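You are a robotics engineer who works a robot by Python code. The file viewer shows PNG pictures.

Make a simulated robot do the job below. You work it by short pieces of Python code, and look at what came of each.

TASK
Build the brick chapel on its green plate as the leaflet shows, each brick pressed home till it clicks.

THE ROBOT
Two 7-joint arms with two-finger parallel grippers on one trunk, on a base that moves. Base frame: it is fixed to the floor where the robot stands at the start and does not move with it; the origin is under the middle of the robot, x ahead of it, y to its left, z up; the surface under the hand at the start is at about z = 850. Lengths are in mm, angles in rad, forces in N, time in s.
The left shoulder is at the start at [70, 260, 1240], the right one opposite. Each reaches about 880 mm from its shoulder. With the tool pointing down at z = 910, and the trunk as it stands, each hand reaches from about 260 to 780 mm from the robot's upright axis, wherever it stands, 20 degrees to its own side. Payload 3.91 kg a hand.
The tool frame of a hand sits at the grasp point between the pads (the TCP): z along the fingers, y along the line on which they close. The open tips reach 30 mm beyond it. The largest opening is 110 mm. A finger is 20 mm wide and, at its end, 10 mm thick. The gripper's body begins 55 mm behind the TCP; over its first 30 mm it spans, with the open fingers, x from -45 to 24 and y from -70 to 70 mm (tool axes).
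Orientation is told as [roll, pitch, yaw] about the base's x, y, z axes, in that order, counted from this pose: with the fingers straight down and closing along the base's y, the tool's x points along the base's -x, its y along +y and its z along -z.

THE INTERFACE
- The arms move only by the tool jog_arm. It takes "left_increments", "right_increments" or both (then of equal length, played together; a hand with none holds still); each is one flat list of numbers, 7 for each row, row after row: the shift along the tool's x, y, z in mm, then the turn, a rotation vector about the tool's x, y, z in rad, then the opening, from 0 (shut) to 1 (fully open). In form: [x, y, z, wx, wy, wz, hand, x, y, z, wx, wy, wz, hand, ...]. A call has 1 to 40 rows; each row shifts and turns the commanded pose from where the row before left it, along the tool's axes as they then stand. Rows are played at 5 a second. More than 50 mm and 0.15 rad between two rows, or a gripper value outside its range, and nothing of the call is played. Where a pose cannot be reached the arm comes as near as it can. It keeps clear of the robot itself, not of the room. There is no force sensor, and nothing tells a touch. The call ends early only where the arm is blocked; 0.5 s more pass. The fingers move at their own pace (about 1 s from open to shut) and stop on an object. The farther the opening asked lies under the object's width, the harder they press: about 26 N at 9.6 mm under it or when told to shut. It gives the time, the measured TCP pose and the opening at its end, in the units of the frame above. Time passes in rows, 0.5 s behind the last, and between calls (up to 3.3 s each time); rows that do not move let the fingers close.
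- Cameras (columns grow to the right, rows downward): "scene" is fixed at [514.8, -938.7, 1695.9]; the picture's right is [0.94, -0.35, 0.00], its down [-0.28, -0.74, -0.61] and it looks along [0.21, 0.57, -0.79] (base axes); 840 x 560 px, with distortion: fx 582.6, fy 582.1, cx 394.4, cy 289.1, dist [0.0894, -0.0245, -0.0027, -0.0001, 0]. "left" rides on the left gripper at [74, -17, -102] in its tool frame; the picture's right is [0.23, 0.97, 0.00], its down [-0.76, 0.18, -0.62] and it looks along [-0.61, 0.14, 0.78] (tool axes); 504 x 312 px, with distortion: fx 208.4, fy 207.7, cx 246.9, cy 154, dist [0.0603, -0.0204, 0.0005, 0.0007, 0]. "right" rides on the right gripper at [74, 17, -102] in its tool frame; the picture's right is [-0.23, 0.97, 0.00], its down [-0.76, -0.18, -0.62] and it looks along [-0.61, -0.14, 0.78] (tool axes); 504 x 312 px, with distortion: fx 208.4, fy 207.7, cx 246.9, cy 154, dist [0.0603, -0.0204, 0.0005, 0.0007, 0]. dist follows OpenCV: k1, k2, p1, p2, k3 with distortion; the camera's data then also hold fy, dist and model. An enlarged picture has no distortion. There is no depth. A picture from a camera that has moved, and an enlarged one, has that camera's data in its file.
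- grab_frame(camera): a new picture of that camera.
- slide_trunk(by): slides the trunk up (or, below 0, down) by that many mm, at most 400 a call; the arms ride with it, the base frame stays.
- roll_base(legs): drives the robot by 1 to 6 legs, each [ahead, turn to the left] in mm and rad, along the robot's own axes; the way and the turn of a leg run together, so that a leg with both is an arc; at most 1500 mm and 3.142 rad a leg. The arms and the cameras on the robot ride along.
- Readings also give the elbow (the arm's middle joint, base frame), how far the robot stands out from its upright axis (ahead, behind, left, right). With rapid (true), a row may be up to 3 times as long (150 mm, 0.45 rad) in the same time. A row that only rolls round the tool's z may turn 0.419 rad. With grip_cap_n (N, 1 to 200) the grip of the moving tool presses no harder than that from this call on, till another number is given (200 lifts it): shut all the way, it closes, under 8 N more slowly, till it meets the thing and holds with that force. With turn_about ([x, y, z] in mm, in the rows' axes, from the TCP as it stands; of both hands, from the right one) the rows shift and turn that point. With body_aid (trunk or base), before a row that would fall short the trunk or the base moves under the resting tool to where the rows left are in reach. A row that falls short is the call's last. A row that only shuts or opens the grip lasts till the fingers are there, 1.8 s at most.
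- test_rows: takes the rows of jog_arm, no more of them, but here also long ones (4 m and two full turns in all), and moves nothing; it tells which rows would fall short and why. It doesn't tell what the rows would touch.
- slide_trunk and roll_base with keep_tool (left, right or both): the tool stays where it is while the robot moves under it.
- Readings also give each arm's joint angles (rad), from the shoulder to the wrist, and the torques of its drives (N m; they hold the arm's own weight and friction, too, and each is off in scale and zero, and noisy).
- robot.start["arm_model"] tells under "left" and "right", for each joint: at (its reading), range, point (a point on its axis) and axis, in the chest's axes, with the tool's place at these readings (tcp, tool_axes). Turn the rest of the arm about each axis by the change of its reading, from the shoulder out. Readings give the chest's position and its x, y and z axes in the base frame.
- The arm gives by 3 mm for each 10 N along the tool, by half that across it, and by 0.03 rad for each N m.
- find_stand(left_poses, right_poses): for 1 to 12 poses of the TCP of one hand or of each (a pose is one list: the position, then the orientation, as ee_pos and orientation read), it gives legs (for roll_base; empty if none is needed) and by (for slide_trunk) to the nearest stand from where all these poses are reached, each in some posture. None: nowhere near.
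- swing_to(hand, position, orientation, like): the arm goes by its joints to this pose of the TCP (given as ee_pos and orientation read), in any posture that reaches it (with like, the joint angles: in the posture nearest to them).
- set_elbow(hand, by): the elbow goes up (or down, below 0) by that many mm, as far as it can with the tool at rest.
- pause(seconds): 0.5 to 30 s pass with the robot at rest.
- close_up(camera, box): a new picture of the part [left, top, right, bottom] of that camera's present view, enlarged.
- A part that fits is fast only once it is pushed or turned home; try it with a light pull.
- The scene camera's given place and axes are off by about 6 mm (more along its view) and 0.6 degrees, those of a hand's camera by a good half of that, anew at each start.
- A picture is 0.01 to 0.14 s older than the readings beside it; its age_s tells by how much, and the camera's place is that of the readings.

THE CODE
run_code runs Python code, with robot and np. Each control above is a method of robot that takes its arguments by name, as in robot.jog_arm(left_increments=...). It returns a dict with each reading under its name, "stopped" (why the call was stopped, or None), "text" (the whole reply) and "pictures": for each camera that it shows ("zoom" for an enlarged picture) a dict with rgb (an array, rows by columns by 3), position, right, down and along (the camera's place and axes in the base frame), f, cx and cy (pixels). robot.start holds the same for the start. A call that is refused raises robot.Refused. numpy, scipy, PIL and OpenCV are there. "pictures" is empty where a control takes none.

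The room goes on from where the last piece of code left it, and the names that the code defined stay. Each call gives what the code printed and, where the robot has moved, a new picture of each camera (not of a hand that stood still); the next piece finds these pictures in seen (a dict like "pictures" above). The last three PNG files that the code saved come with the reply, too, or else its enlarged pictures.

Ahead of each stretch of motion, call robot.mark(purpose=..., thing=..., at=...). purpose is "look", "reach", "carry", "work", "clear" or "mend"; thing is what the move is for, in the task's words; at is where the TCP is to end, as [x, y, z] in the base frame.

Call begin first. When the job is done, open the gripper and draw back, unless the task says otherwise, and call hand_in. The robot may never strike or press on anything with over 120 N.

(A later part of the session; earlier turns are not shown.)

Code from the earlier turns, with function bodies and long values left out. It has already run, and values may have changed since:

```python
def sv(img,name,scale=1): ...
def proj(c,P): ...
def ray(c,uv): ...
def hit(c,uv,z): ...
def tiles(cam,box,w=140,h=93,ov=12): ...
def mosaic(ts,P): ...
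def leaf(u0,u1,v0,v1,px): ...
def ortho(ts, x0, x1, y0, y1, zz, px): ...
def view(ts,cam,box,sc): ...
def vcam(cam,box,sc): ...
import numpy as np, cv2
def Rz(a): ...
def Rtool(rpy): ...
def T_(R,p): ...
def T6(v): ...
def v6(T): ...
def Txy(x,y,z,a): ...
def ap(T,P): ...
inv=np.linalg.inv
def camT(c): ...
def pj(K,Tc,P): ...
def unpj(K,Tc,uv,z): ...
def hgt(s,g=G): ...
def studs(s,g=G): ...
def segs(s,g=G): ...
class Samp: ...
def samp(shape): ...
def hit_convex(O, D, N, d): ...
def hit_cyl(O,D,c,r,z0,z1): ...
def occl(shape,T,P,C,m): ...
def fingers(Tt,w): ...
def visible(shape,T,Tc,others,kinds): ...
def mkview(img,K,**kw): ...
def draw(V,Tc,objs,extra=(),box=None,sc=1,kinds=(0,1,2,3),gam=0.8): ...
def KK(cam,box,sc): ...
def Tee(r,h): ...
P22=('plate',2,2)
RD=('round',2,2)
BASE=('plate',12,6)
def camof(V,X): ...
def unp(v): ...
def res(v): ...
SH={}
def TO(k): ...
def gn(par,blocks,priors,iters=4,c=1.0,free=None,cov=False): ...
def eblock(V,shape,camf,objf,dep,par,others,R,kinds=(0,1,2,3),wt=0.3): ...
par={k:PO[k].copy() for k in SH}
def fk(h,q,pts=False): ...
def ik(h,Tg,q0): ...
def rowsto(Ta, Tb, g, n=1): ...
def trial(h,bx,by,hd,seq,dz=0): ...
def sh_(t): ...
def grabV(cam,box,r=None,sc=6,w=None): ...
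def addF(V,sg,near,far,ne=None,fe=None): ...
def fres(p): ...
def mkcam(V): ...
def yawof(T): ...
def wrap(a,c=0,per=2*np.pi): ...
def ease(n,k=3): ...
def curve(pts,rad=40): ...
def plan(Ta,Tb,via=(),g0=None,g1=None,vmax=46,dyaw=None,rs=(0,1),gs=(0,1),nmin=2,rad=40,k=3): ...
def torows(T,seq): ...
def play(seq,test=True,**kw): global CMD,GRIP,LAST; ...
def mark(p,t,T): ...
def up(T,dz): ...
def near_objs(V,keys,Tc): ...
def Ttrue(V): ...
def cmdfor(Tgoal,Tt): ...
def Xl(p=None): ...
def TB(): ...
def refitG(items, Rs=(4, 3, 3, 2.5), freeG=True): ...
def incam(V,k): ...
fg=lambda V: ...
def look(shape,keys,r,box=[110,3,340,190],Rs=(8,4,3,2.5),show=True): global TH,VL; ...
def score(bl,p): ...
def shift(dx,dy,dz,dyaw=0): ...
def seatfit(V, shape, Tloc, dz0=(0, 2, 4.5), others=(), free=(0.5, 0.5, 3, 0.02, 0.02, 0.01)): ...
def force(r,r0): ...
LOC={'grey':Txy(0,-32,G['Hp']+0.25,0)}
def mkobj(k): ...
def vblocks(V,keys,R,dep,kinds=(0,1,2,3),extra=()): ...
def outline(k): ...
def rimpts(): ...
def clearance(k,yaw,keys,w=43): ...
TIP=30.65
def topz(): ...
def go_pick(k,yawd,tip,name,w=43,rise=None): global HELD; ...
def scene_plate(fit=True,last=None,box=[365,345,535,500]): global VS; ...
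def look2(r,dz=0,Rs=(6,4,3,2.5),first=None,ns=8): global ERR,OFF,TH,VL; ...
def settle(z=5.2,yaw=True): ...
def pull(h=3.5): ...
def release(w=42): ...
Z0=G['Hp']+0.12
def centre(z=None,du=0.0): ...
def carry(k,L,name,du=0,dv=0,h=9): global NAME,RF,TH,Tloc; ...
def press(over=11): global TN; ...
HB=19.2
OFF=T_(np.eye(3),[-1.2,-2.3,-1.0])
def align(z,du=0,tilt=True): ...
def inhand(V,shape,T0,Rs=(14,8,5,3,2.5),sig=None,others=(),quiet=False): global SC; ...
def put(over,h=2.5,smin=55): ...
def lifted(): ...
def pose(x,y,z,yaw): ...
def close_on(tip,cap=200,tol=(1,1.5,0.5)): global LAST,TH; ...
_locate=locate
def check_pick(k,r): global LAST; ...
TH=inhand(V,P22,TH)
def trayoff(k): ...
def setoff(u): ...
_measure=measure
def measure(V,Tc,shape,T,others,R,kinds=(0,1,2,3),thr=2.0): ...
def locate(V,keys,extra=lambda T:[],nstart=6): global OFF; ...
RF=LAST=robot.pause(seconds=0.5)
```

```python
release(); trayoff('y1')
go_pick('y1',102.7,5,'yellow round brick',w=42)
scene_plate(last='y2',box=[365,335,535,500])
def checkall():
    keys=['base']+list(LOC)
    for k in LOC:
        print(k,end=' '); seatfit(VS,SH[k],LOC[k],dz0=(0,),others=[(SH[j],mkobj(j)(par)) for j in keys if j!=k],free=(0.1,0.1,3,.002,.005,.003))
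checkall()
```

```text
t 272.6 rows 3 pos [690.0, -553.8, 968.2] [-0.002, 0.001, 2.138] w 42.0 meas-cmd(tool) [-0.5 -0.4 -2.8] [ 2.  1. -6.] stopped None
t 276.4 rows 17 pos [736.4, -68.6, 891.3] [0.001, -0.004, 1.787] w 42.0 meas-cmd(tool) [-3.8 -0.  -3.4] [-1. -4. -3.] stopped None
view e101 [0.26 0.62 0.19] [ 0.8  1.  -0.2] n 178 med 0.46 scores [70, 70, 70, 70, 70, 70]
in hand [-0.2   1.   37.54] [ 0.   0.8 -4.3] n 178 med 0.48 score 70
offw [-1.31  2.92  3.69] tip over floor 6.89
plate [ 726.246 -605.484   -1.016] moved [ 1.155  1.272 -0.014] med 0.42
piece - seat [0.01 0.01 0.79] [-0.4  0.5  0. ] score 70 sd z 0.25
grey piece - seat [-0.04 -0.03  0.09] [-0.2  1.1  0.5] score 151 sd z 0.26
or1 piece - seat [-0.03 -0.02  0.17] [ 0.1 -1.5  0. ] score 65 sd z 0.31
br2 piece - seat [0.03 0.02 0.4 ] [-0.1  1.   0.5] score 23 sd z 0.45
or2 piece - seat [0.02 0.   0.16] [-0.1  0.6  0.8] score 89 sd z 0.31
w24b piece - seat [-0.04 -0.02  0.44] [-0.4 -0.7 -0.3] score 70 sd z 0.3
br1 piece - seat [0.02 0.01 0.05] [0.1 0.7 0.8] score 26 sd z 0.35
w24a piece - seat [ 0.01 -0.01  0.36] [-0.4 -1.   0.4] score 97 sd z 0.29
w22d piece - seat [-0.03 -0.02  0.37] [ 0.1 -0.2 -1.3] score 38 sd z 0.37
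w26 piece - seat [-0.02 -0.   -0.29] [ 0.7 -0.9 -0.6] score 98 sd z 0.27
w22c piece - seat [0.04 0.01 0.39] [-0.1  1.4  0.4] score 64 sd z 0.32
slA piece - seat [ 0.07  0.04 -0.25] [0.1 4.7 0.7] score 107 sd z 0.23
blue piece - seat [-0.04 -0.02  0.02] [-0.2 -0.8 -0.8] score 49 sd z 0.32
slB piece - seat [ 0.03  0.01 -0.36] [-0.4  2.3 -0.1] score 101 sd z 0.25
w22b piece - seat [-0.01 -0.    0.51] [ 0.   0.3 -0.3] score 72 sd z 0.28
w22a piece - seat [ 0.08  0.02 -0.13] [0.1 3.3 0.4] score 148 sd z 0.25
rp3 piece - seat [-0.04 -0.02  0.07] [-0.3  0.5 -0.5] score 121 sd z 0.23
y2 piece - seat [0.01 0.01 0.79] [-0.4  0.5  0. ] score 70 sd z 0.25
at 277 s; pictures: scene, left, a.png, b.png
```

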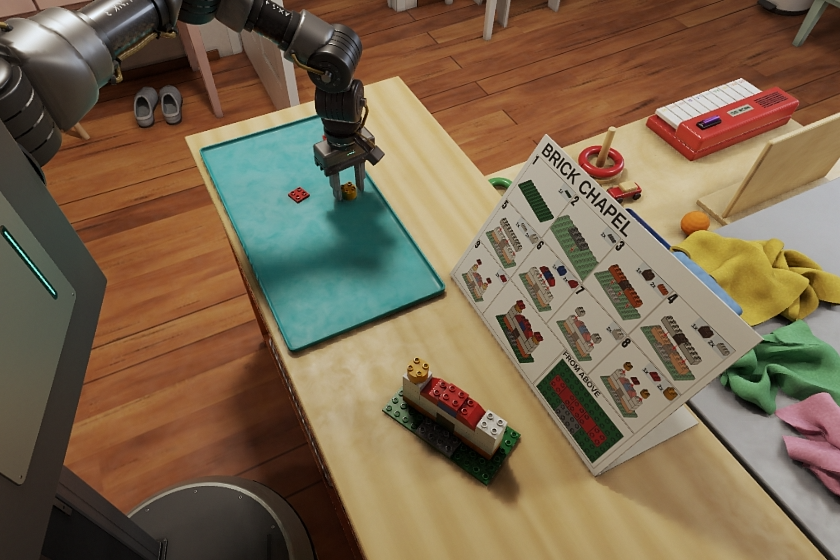

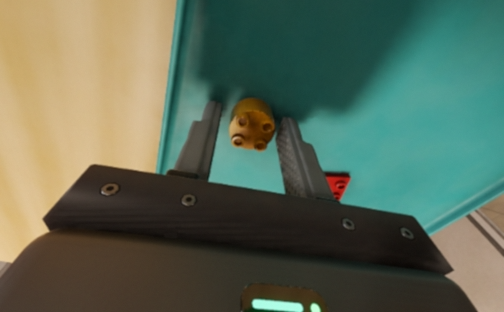

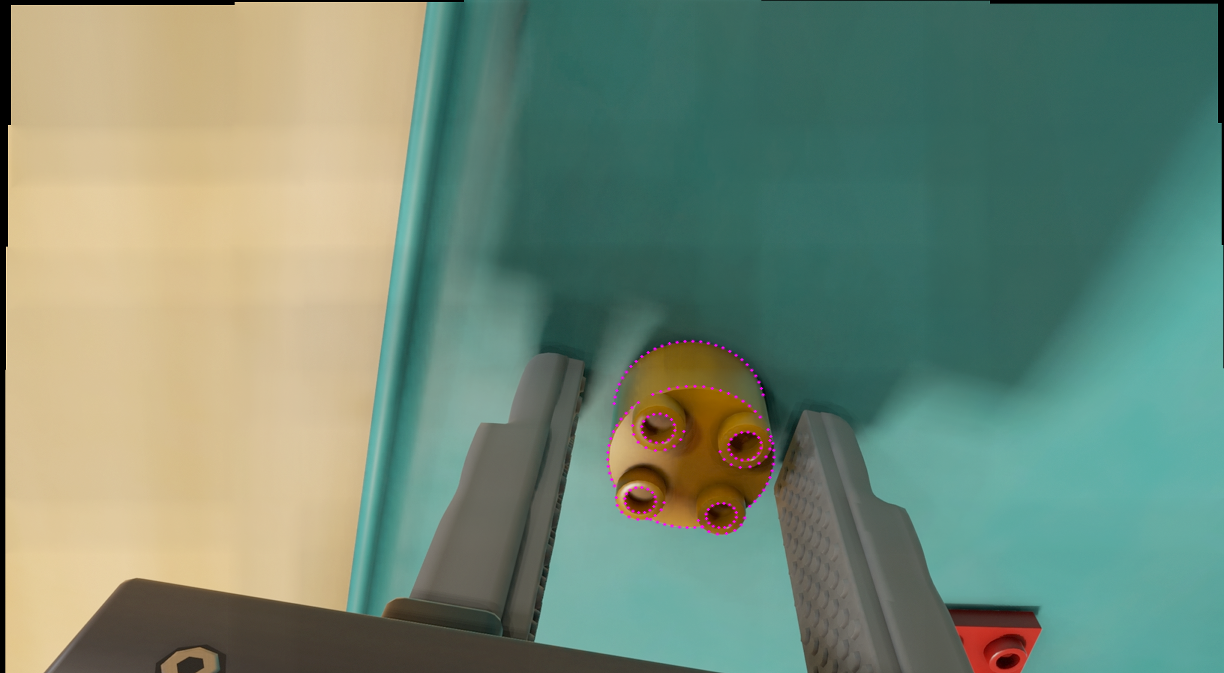

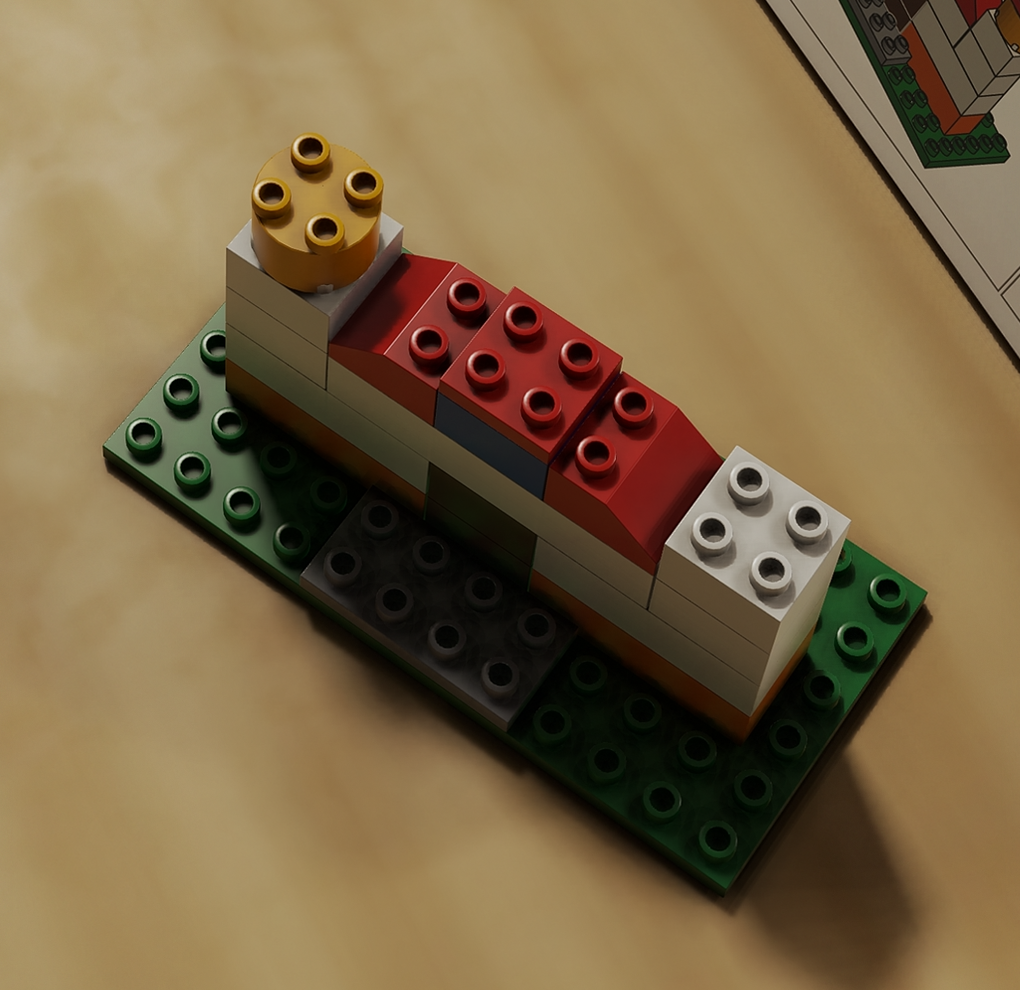

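```python
keys=['base']+list(LOC)
for k in ('y2','w22b','w22a','rp3'):
    print(k,end=' '); seatfit(VS,SH[k],LOC[k],dz0=(0,1),others=[(SH[j],mkobj(j)(par)) for j in keys if j!=k],free=(0.5,0.5,1,.01,.01,.01))
a=robot.close_up(camera='scene',box=[392,352,452,412])['pictures']['zoom']['rgb']
sv((255*(a/255.)**0.65).astype(np.uint8),'a.png',1.5)
sv(draw(VS,mkcam(VS)(par),[(SH[j],mkobj(j)(par)) for j in keys],box=[190,110,470,440],sc=4,gam=0.65),'b.png')
```

```text
y2 piece - seat [-0.13  0.14  0.3 ] [-6.1  0.1  0.5] score 72 sd z 0.66
w22b piece - seat [-0.13  0.14  0.17] [-0.7  1.8 -0.6] score 70 sd z 0.68
w22a piece - seat [ 0.12  0.02 -0.04] [2.  2.9 0.5] score 149 sd z 0.67
rp3 piece - seat [-0.08 -0.02  0.  ] [-4.5  2.7 -0.7] score 123 sd z 0.66
at 277 s; pictures: a.png, b.png
```

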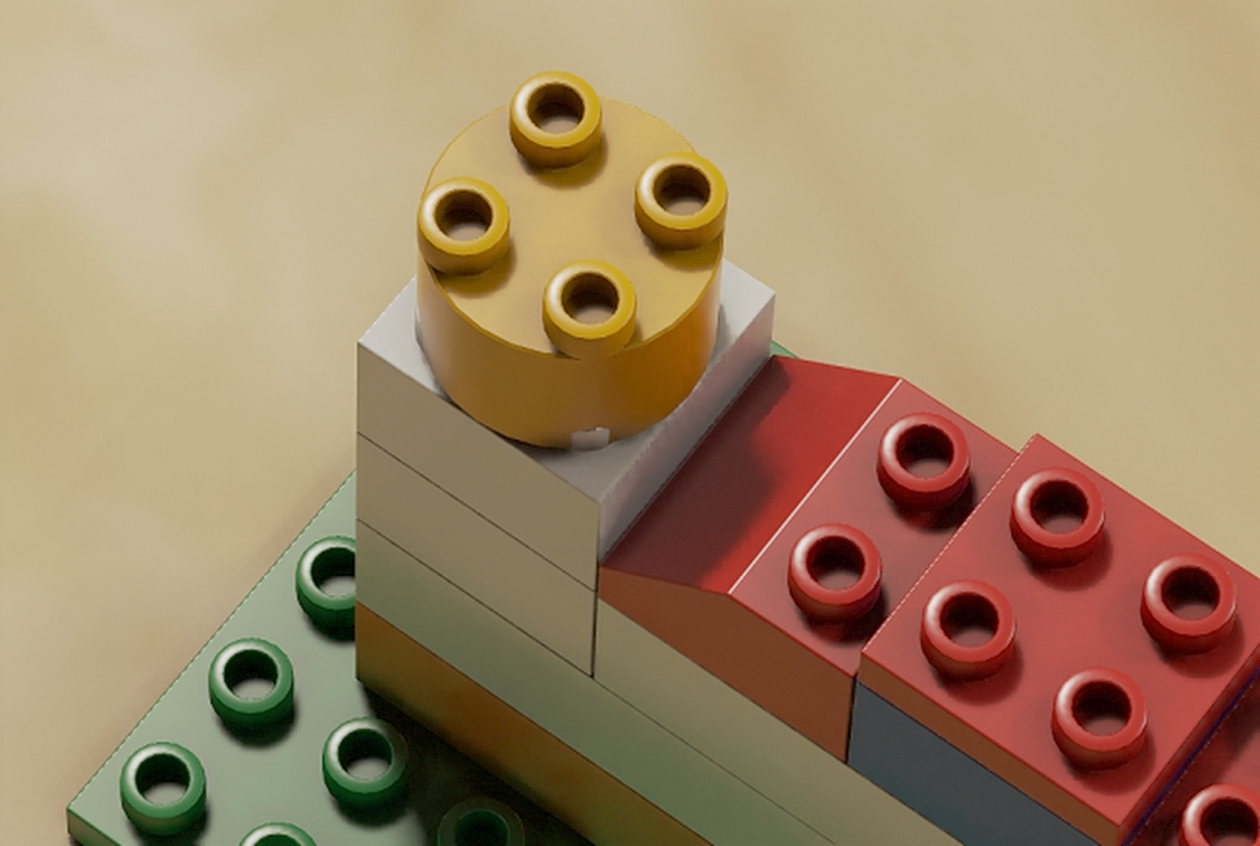

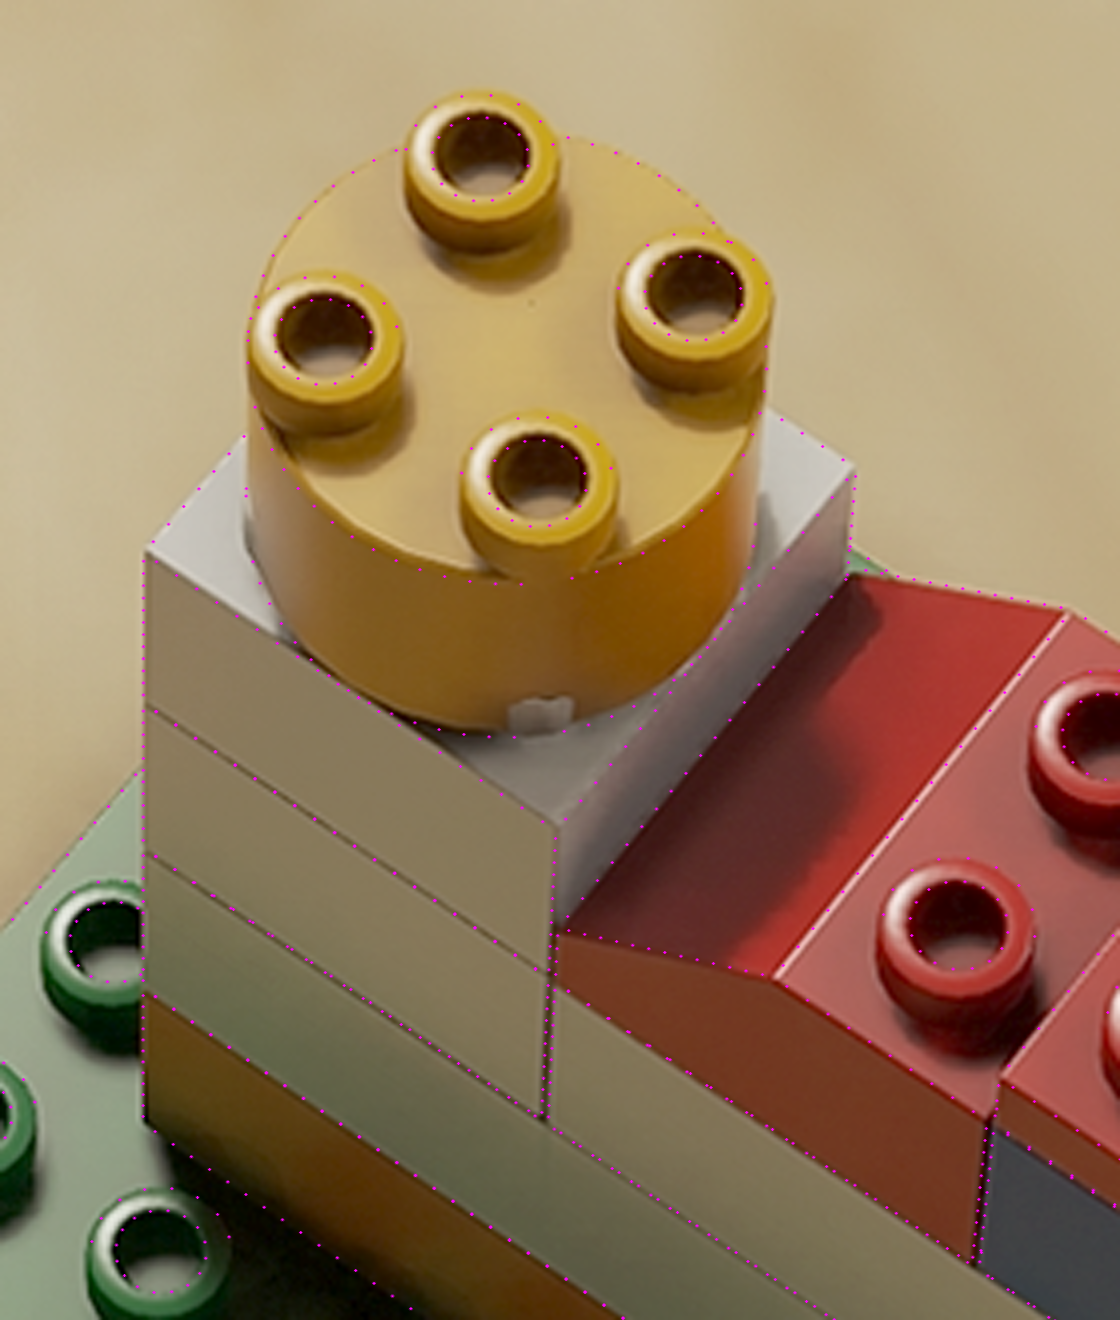

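```python
close_on(5.5); setoff(64)
carry('y1',Txy(64,0,Z0+4*HB,0),'yellow round brick',h=9)
assert SC>36
if abs(ERR[4])>0.014 or abs(ERR[5])>0.015: align(6.2,0.15)
else: centre(6.2,0.15)
```

```text
t 278.3 rows 2 pos [734.9, -70.1, 889.6] [0.001, -0.002, 1.787] w 30.5 meas-cmd(tool) [-2.4  0.7 -3.1] [-1. -2. -3.] stopped None
w 30.5
in hand [-0.57 -0.06 35.46] [ 1.7 -0.1 -3.6] n 152 med 0.66 score 44
t 283.4 rows 20 pos [759.6, -660.1, 978.1] [-0.001, 0.004, 2.117] w 30.5 meas-cmd(tool) [-2.1 -1.9 -2.7] [ 1.  4. -3.] stopped None
in hand [-0.56 -0.07 35.21] [ 1.  -2.2 -2.7] n 152 med 0.46 score 45
view e102 [ 0.54 -0.78  0.63] [-6.1  2.5 -1.3] n 1147 med 0.38 scores [588, 588, 588, 587, 587, 335, 233, 191]
BRICK - SEAT [ 0.49 -0.02 10.54] [-4.1 -4.3 -4.2] true-cmd [-1.28 -2.38 -1.89] [-5.1  6.5 -4.8] F [0. 0. 0.]
offw [1.38 2.32 1.89]
t 285.4 rows 2 pos [759.6, -661.1, 974.2] [0.001, 0.004, 2.117] w 30.5 meas-cmd(tool) [-0.9 -1.4 -3.2] [-1.  4. -3.] stopped None
in hand [-0.53 -0.06 35.18] [ 1.2 -2.9 -2.8] n 151 med 0.47 score 45
view e103 [-0.98 -1.33  0.39] [-4.7  2.3 -1.1] n 1127 med 0.39 scores [587, 587, 587, 586, 586, 586, 336, 186]
BRICK - SEAT [-0.43  0.29  7.1 ] [-4.5 -3.5 -4.3] true-cmd [-1.88 -2.69 -2.76] [-5.7  6.4 -4.5] F [0.8 0.  0.1]
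at 285 s; pictures: scene, left, a.png
```

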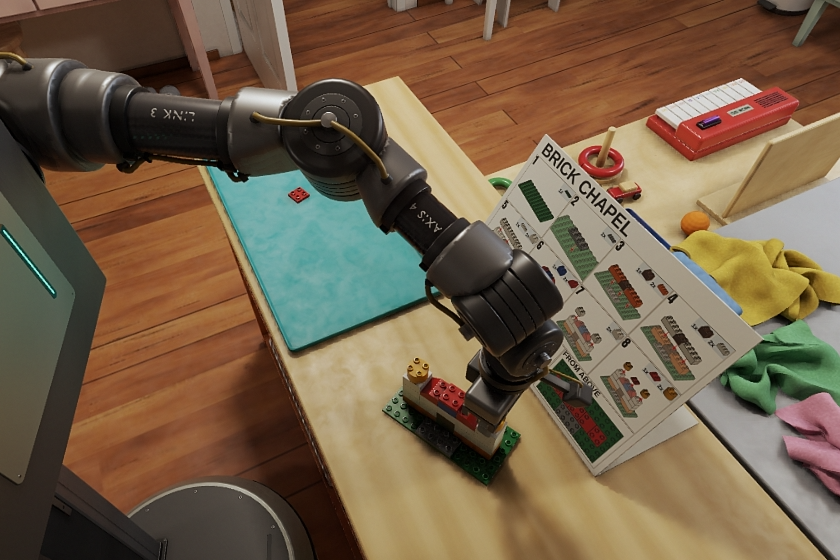

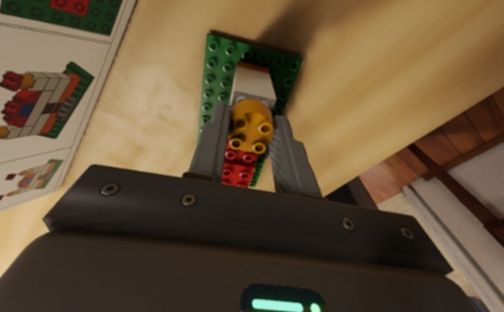

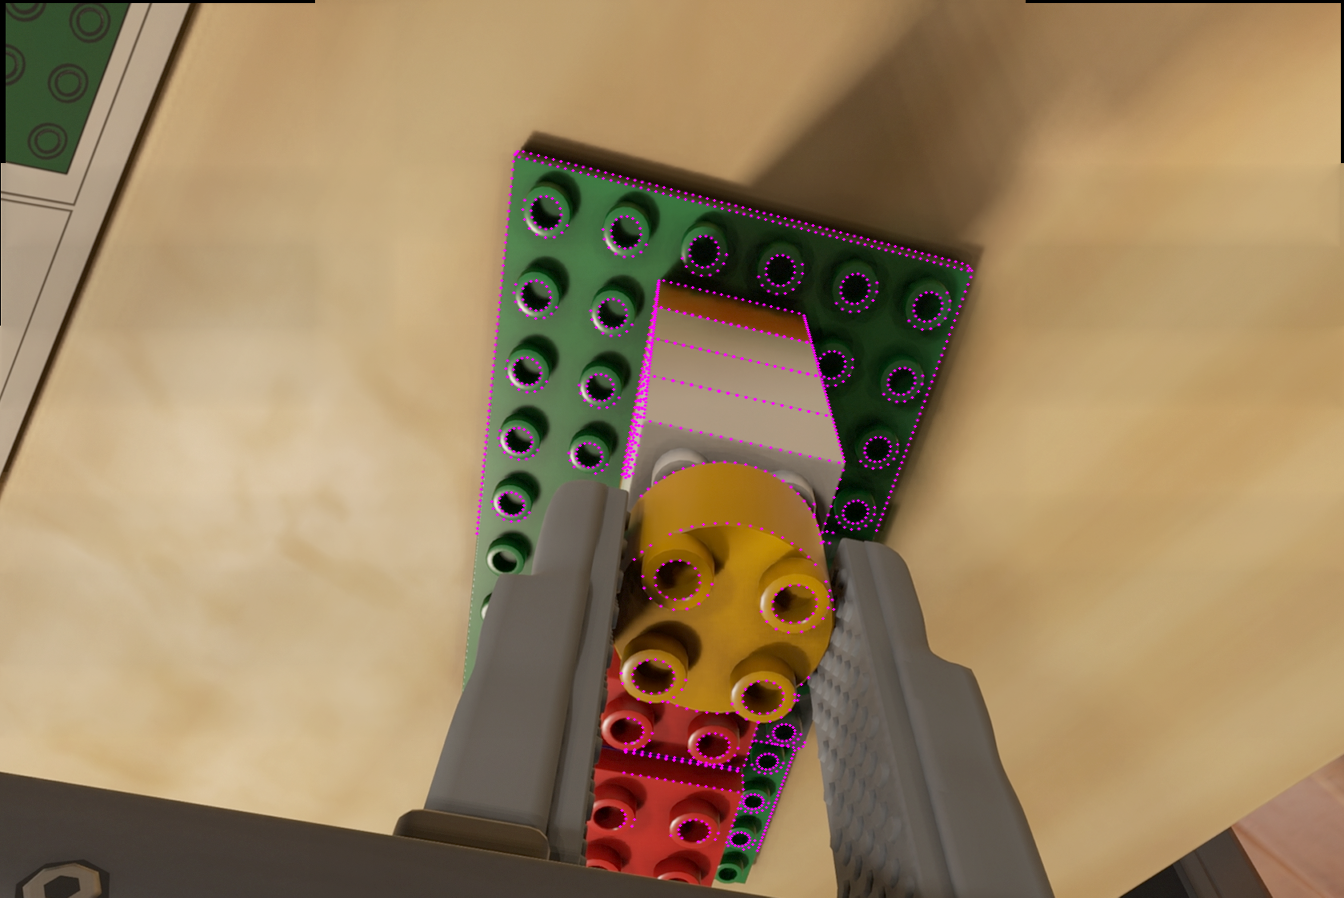

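```python
press(9.5)
```

```text
t 287.1 rows 8 pos [759.5, -661.8, 967.7] [-0.001, 0.006, 2.119] w 30.5 meas-cmd(tool) [ -0.8  -1.2 -13.3] [ 1.  6. -5.] stopped None
in hand [-0.28 -0.09 34.89] [ 0.3 -2.6 -3.7] n 153 med 0.49 score 44
view e104 [-1.15 -1.45  1.24] [-3.2  1.3 -2.5] n 1050 med 0.36 scores [565, 565, 564, 563, 563, 563, 563, 291, 219, 175]
BRICK - SEAT [0.23 0.1  0.05] [-2.  -4.7  0. ] true-cmd [ -1.94  -2.64 -12.01] [-2.2  7.3 -7.9] F [ -1.9   0.5 -19.2]
at 287 s; pictures: scene, left, a.png
```

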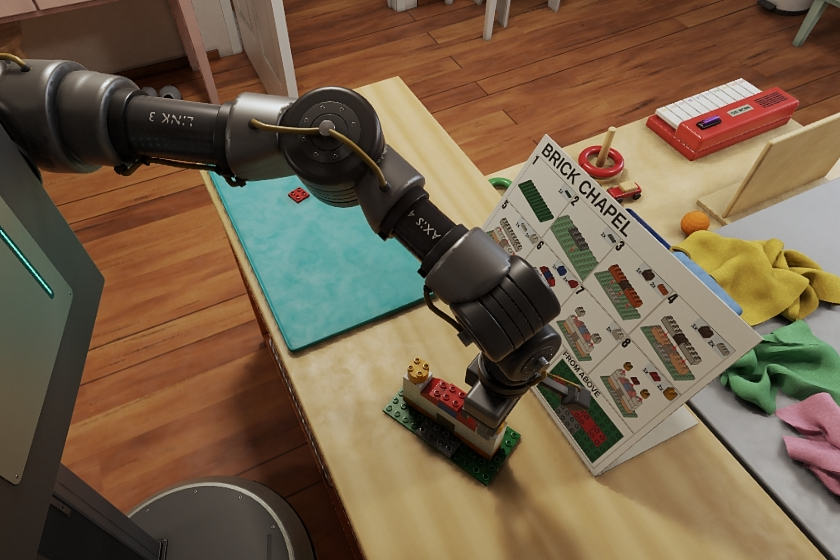

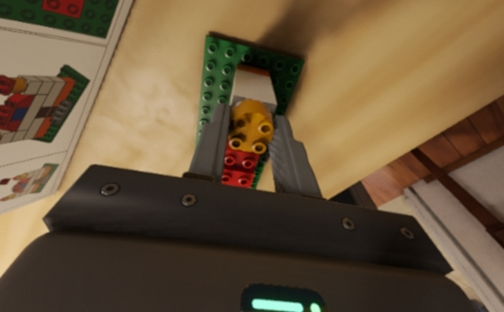

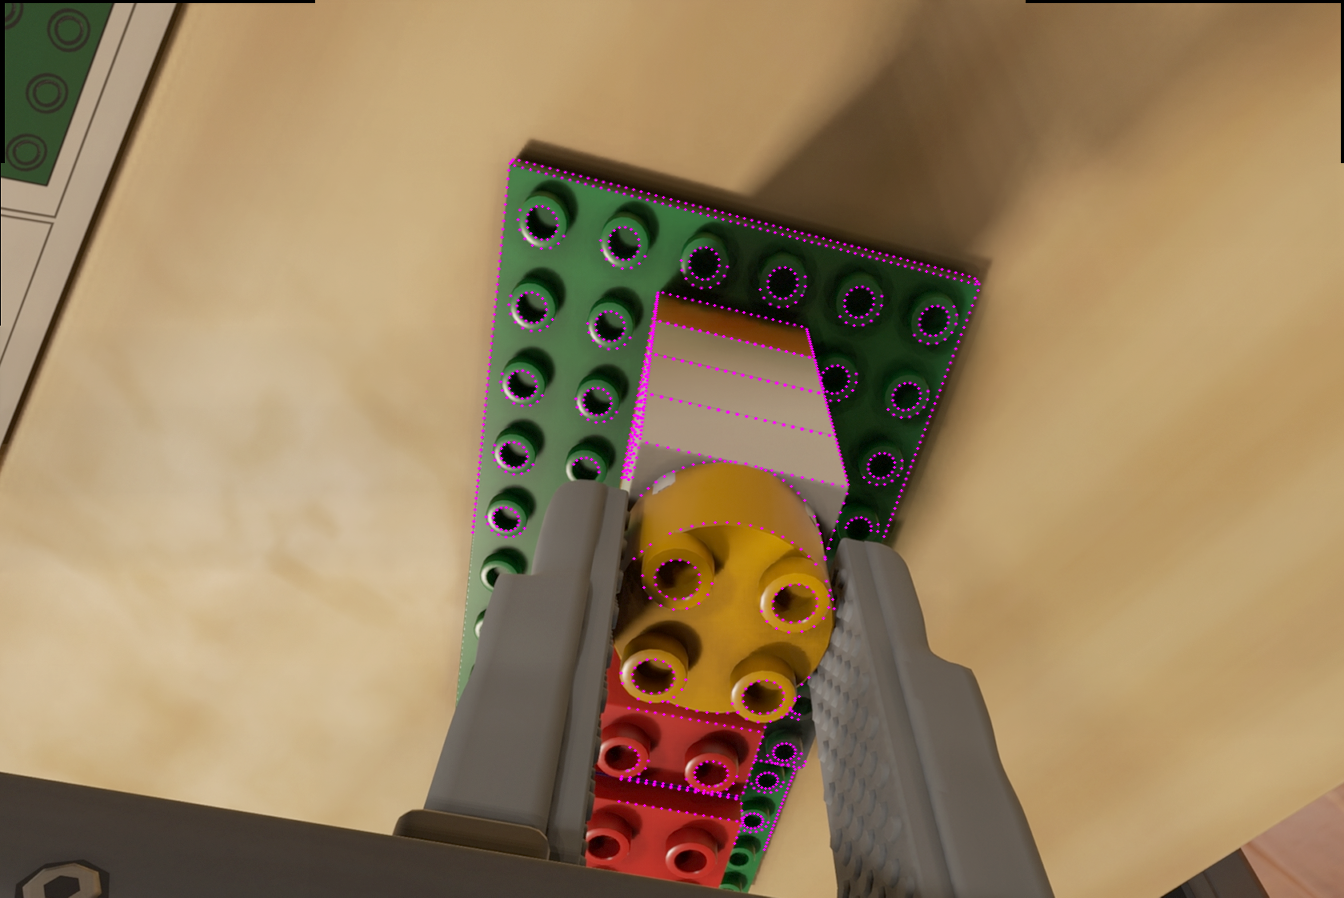

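```python
pull(2.2); lifted()
```

```text
t 288.1 rows 3 pos [759.9, -661.6, 968.4] [0.002, 0.005, 2.118] w 30.5 meas-cmd(tool) [-0.8 -1.6 -2.3] [-2.  5. -4.] stopped None
hand rose by (reading) 0.7
in hand [-0.14 -0.11 34.76] [-0.1 -0.7 -4.4] n 150 med 0.45 score 44
view e105 [-0.91 -1.11  1.86] [-3.1 -5.5 -3.9] n 1062 med 0.39 scores [572, 571, 571, 571, 571, 571, 570, 243]
BRICK - SEAT [0.38 0.12 0.26] [-5.1  1.2  1.1] true-cmd [-1.66 -2.74 -0.39] [-5.1 -0.4 -8.3] F [-0.2  0.6  3.2]
plate lifted by 1.5 [ 0.186 -0.944 -0.002]
at 288 s; pictures: scene, a.png
```

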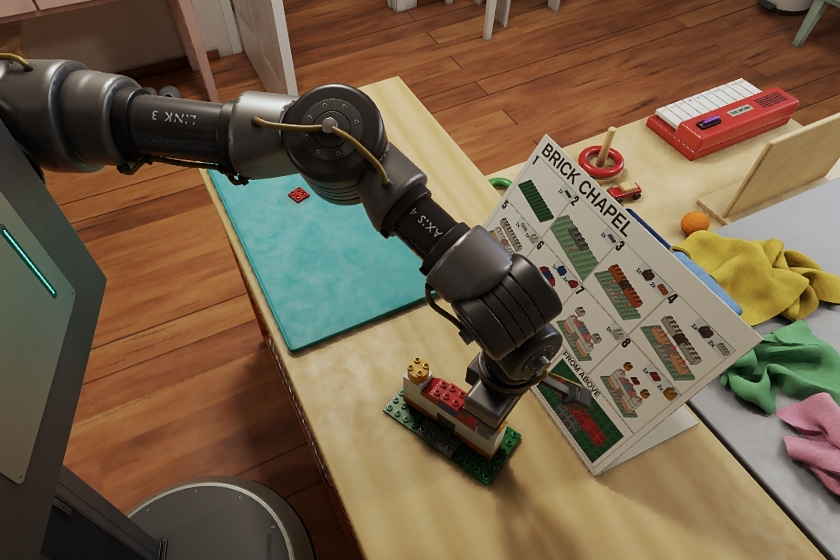

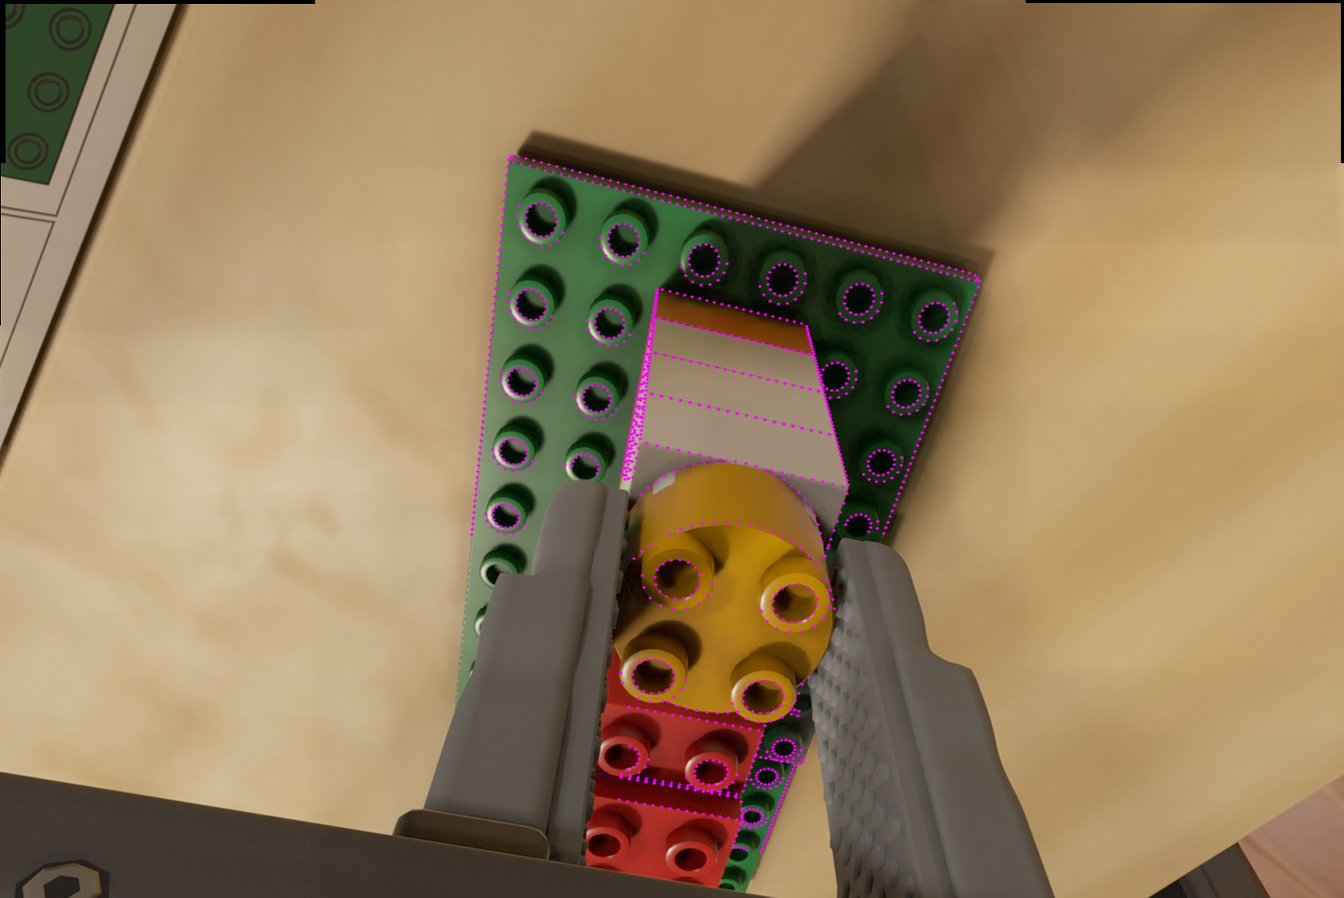

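```python
release(); trayoff('rp2'); go_pick('rp2',113.7,4,'red 2x2 plate',w=42); scene_plate(last='y1',box=[365,335,535,500])
```

```text
t 288.9 rows 3 pos [758.4, -660.6, 966.9] [-0.001, 0.0, 2.117] w 42.6 meas-cmd(tool) [-2.4 -0.9 -3.2] [ 1. -0. -3.] stopped None
t 293.6 rows 21 pos [637.9, -36.2, 890.1] [-0.001, 0.0, 1.976] w 42.6 meas-cmd(tool) [-2.7  1.5 -3.2] [1. 0. 0.] stopped None
view e106 [ 0.17 -0.49  0.79] [-0.5 -1.9 -0.6] n 224 med 0.34 scores [101, 101, 101, 101, 101, 48]
in hand [-0.81  0.02 34.94] [-0.3  2.2 -7.6] n 223 med 0.33 score 101
offw [-2.2   1.4   2.09] tip over floor 4.29
plate [ 726.193 -604.76    -1.021] moved [-0.053  0.725 -0.005] med 0.41
piece - seat [ 0.04  0.02 -0.52] [-0.3  2.   0. ] score 63 sd z 0.27
at 295 s; pictures: scene, left, a.png, b.png
```

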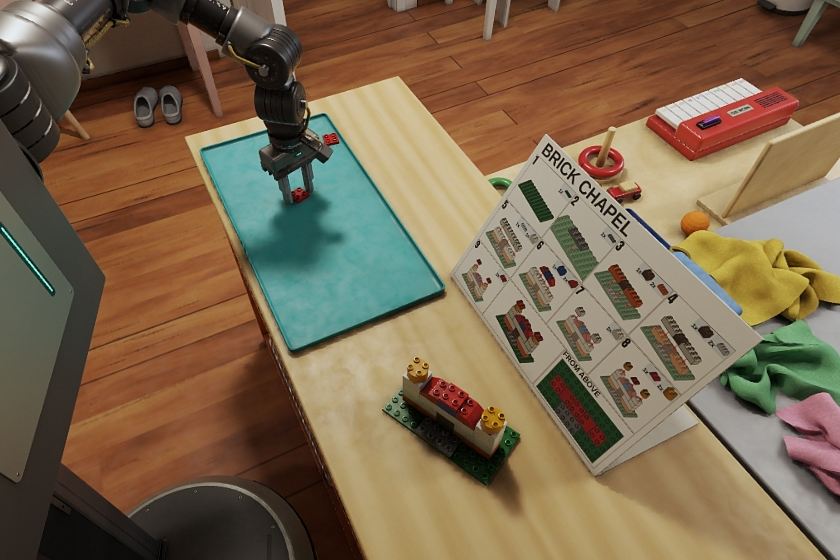

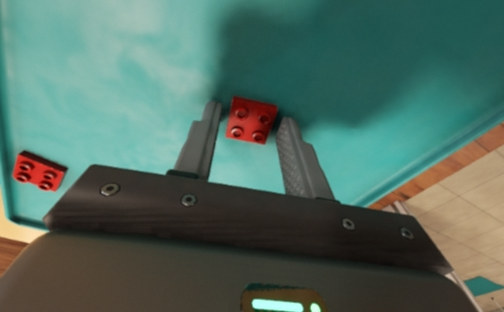

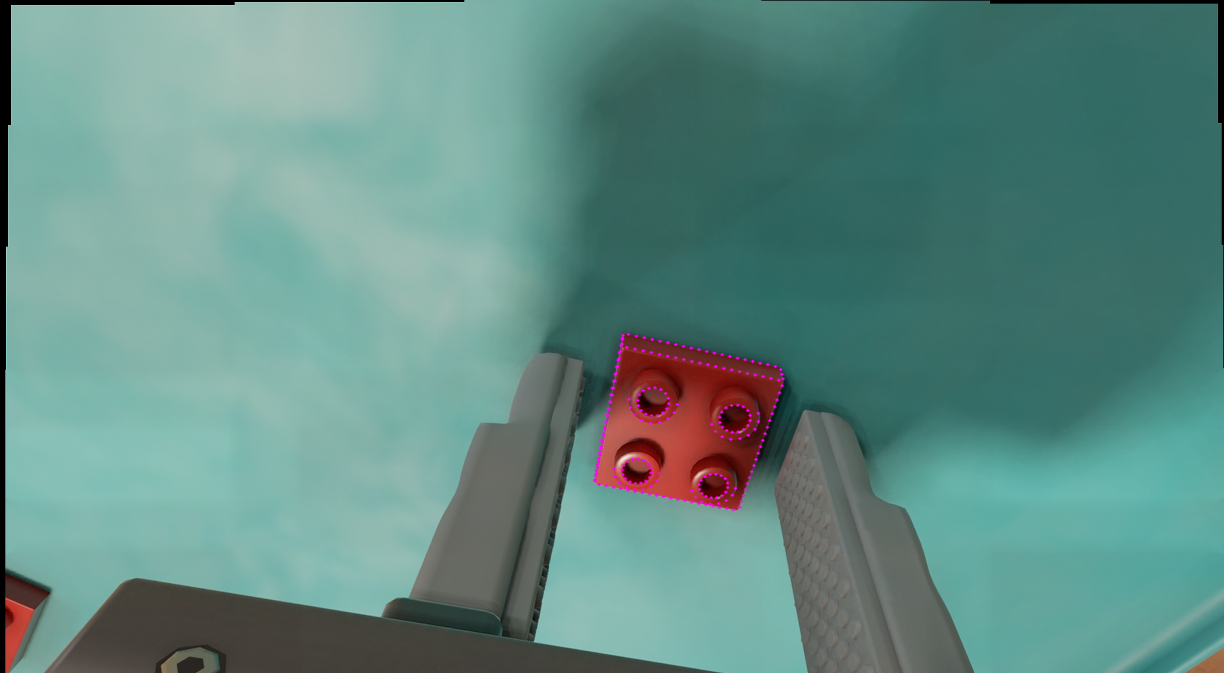

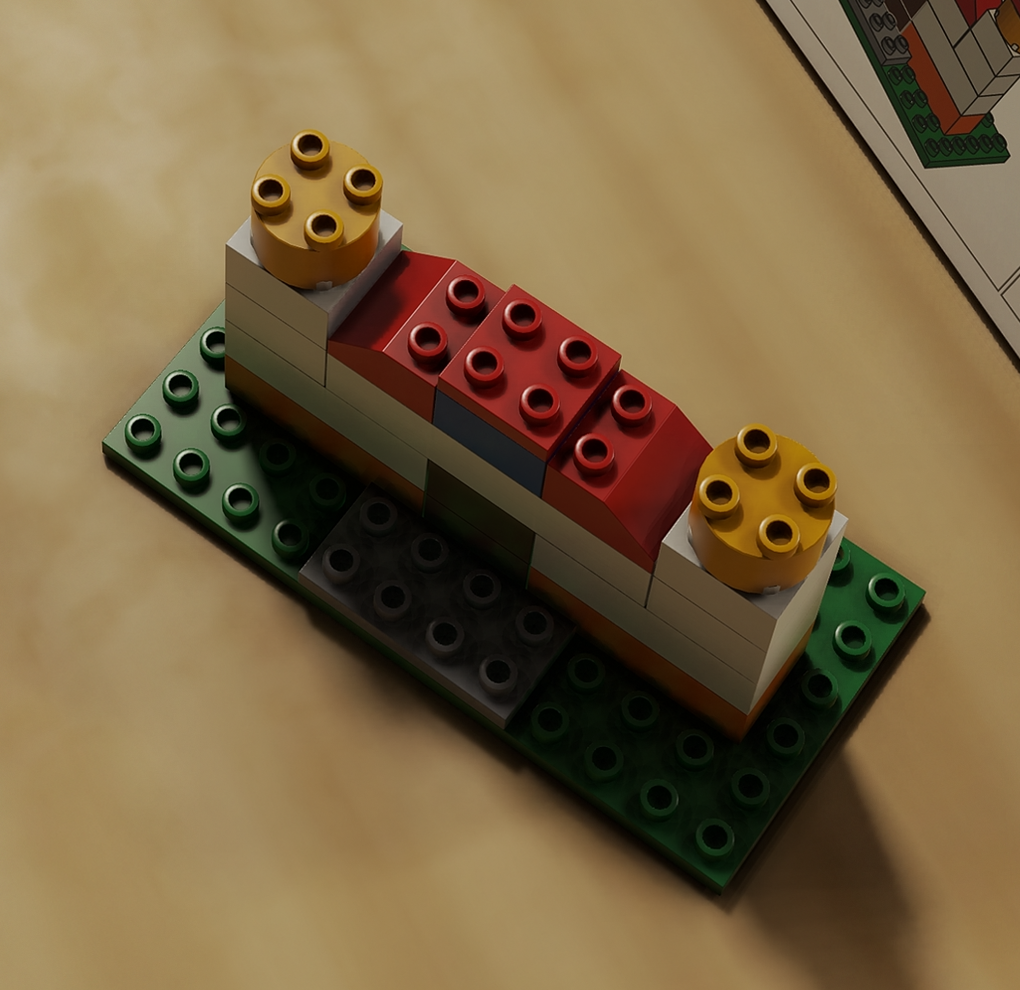

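```python
from PIL import Image
z=robot.close_up(camera='scene',box=[450,230,560,370]); Image.fromarray(z['pictures']['zoom']['rgb']).save('l1.png')
z=robot.close_up(camera='scene',box=[530,330,690,480]); Image.fromarray(z['pictures']['zoom']['rgb']).save('l2.png')
```

```text
at 295 s; pictures: l1.png, l2.png
```

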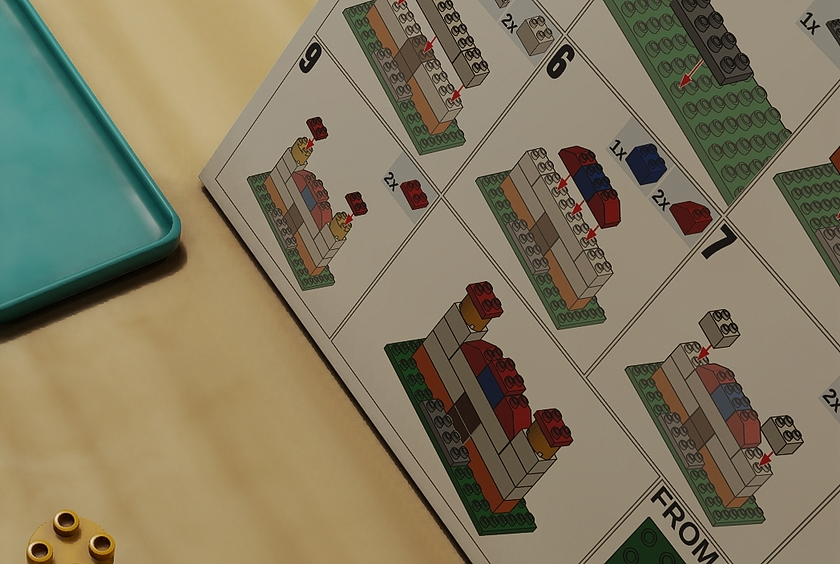

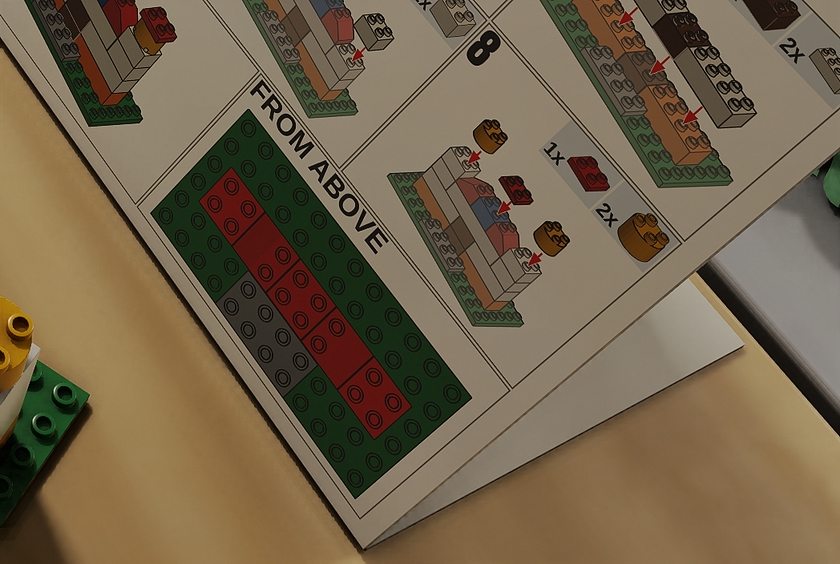

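```python
close_on(1.0); setoff(-64)
V=grabV('left',[190,30,320,190],LAST); TH=inhand(V,P22,TH); print('below tips',TH[2,3]-TIP)
assert -0.3<TH[2,3]-TIP<2.2
carry('rp2',Txy(-64,0,Z0+5*HB,0),'red 2x2 plate',h=9)
```

```text
t 295.5 rows 2 pos [637.1, -36.2, 887.5] [-0.001, 0.0, 1.978] w 30.8 meas-cmd(tool) [-2.2  2.2 -3.9] [ 1. -0. -2.] stopped None
w 30.8
in hand [ 0.52 -0.09 32.59] [2.2 4.2 4.6] n 172 med 0.27 score 74
below tips 1.9360827001505996
in hand [ 0.49 -0.09 32.63] [2.2 3.9 4.6] n 171 med 0.28 score 73
t 300.4 rows 19 pos [690.6, -552.4, 994.9] [-0.004, -0.001, 2.12] w 30.8 meas-cmd(tool) [-0.8  0.7 -3.1] [ 4. -1. -3.] stopped None
in hand [ 0.25 -0.05 33.07] [2.3 5.2 3.7] n 173 med 0.4 score 65
view e107 [-0.68 -1.47  0.72] [-0.6  0.1 -1. ] n 902 med 0.49 scores [445, 444, 444, 444, 443, 443, 441, 382]
BRICK - SEAT [ 0.49 -1.6  10.59] [ 5.7 -4.3 -3.3] true-cmd [-1.25 -0.55 -2.63] [ 3.4 -0.9 -3.9] F [0. 0. 0.]
offw [-0.18  1.36  2.63]
at 301 s; pictures: scene, left, a.png
```

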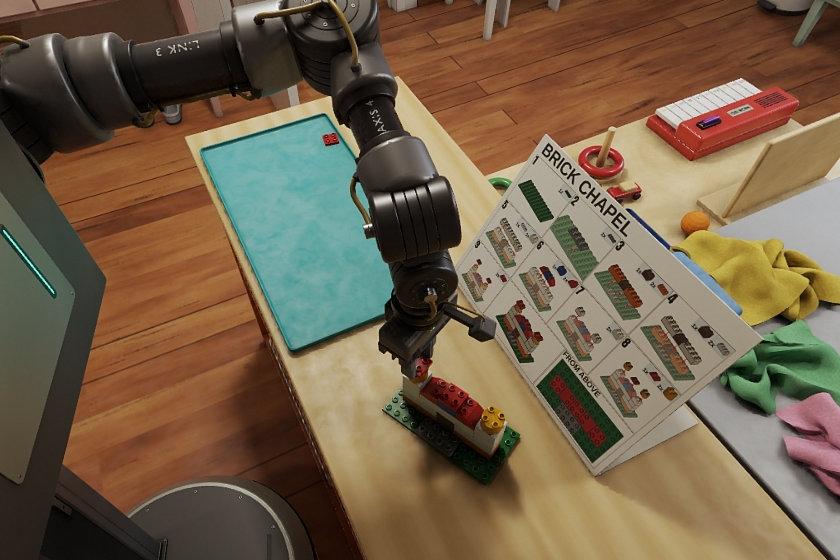

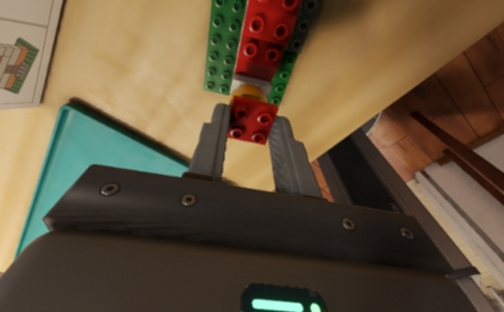

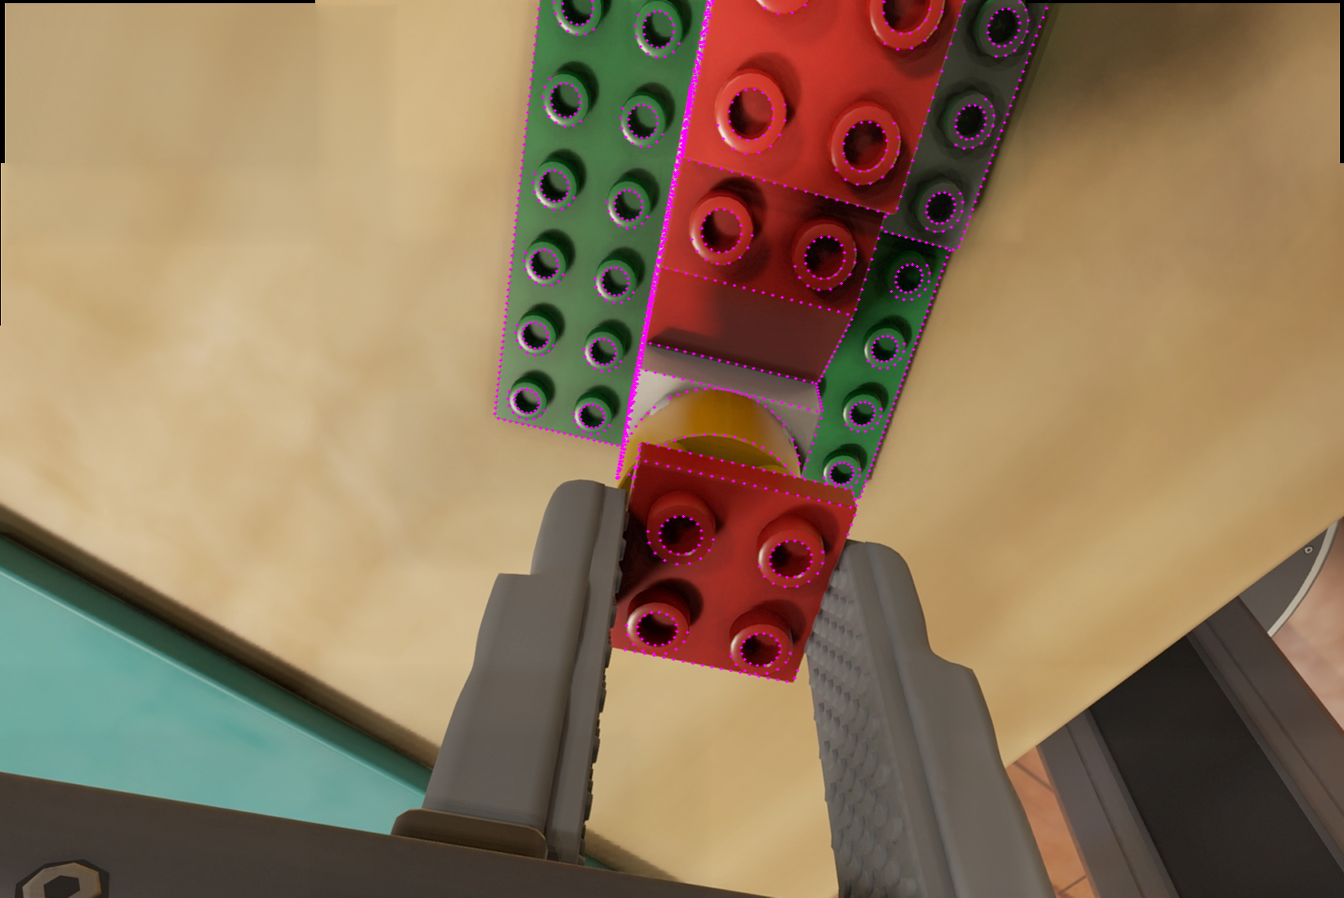

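```python
centre(6.4,0.1)
```

```text
t 302.0 rows 2 pos [692.0, -550.7, 990.2] [-0.003, -0.002, 2.116] w 30.8 meas-cmd(tool) [-1.1  0.2 -2.6] [ 3. -2.  1.] stopped None
in hand [ 0.31 -0.07 32.96] [2.  6.9 2.6] n 173 med 0.46 score 65
view e108 [-0.04 -1.45  0.21] [-0.3  0.5 -4.4] n 894 med 0.49 scores [432, 431, 431, 288, 285, 158, 132, 74]
BRICK - SEAT [0.27 0.7  6.32] [ 4.7 -5.4 -2.9] true-cmd [-1.14 -1.27 -2.43] [ 2.7 -1.5 -3.2] F [ 0.1  0.5 -0.8]
at 302 s; pictures: scene, left, a.png
```

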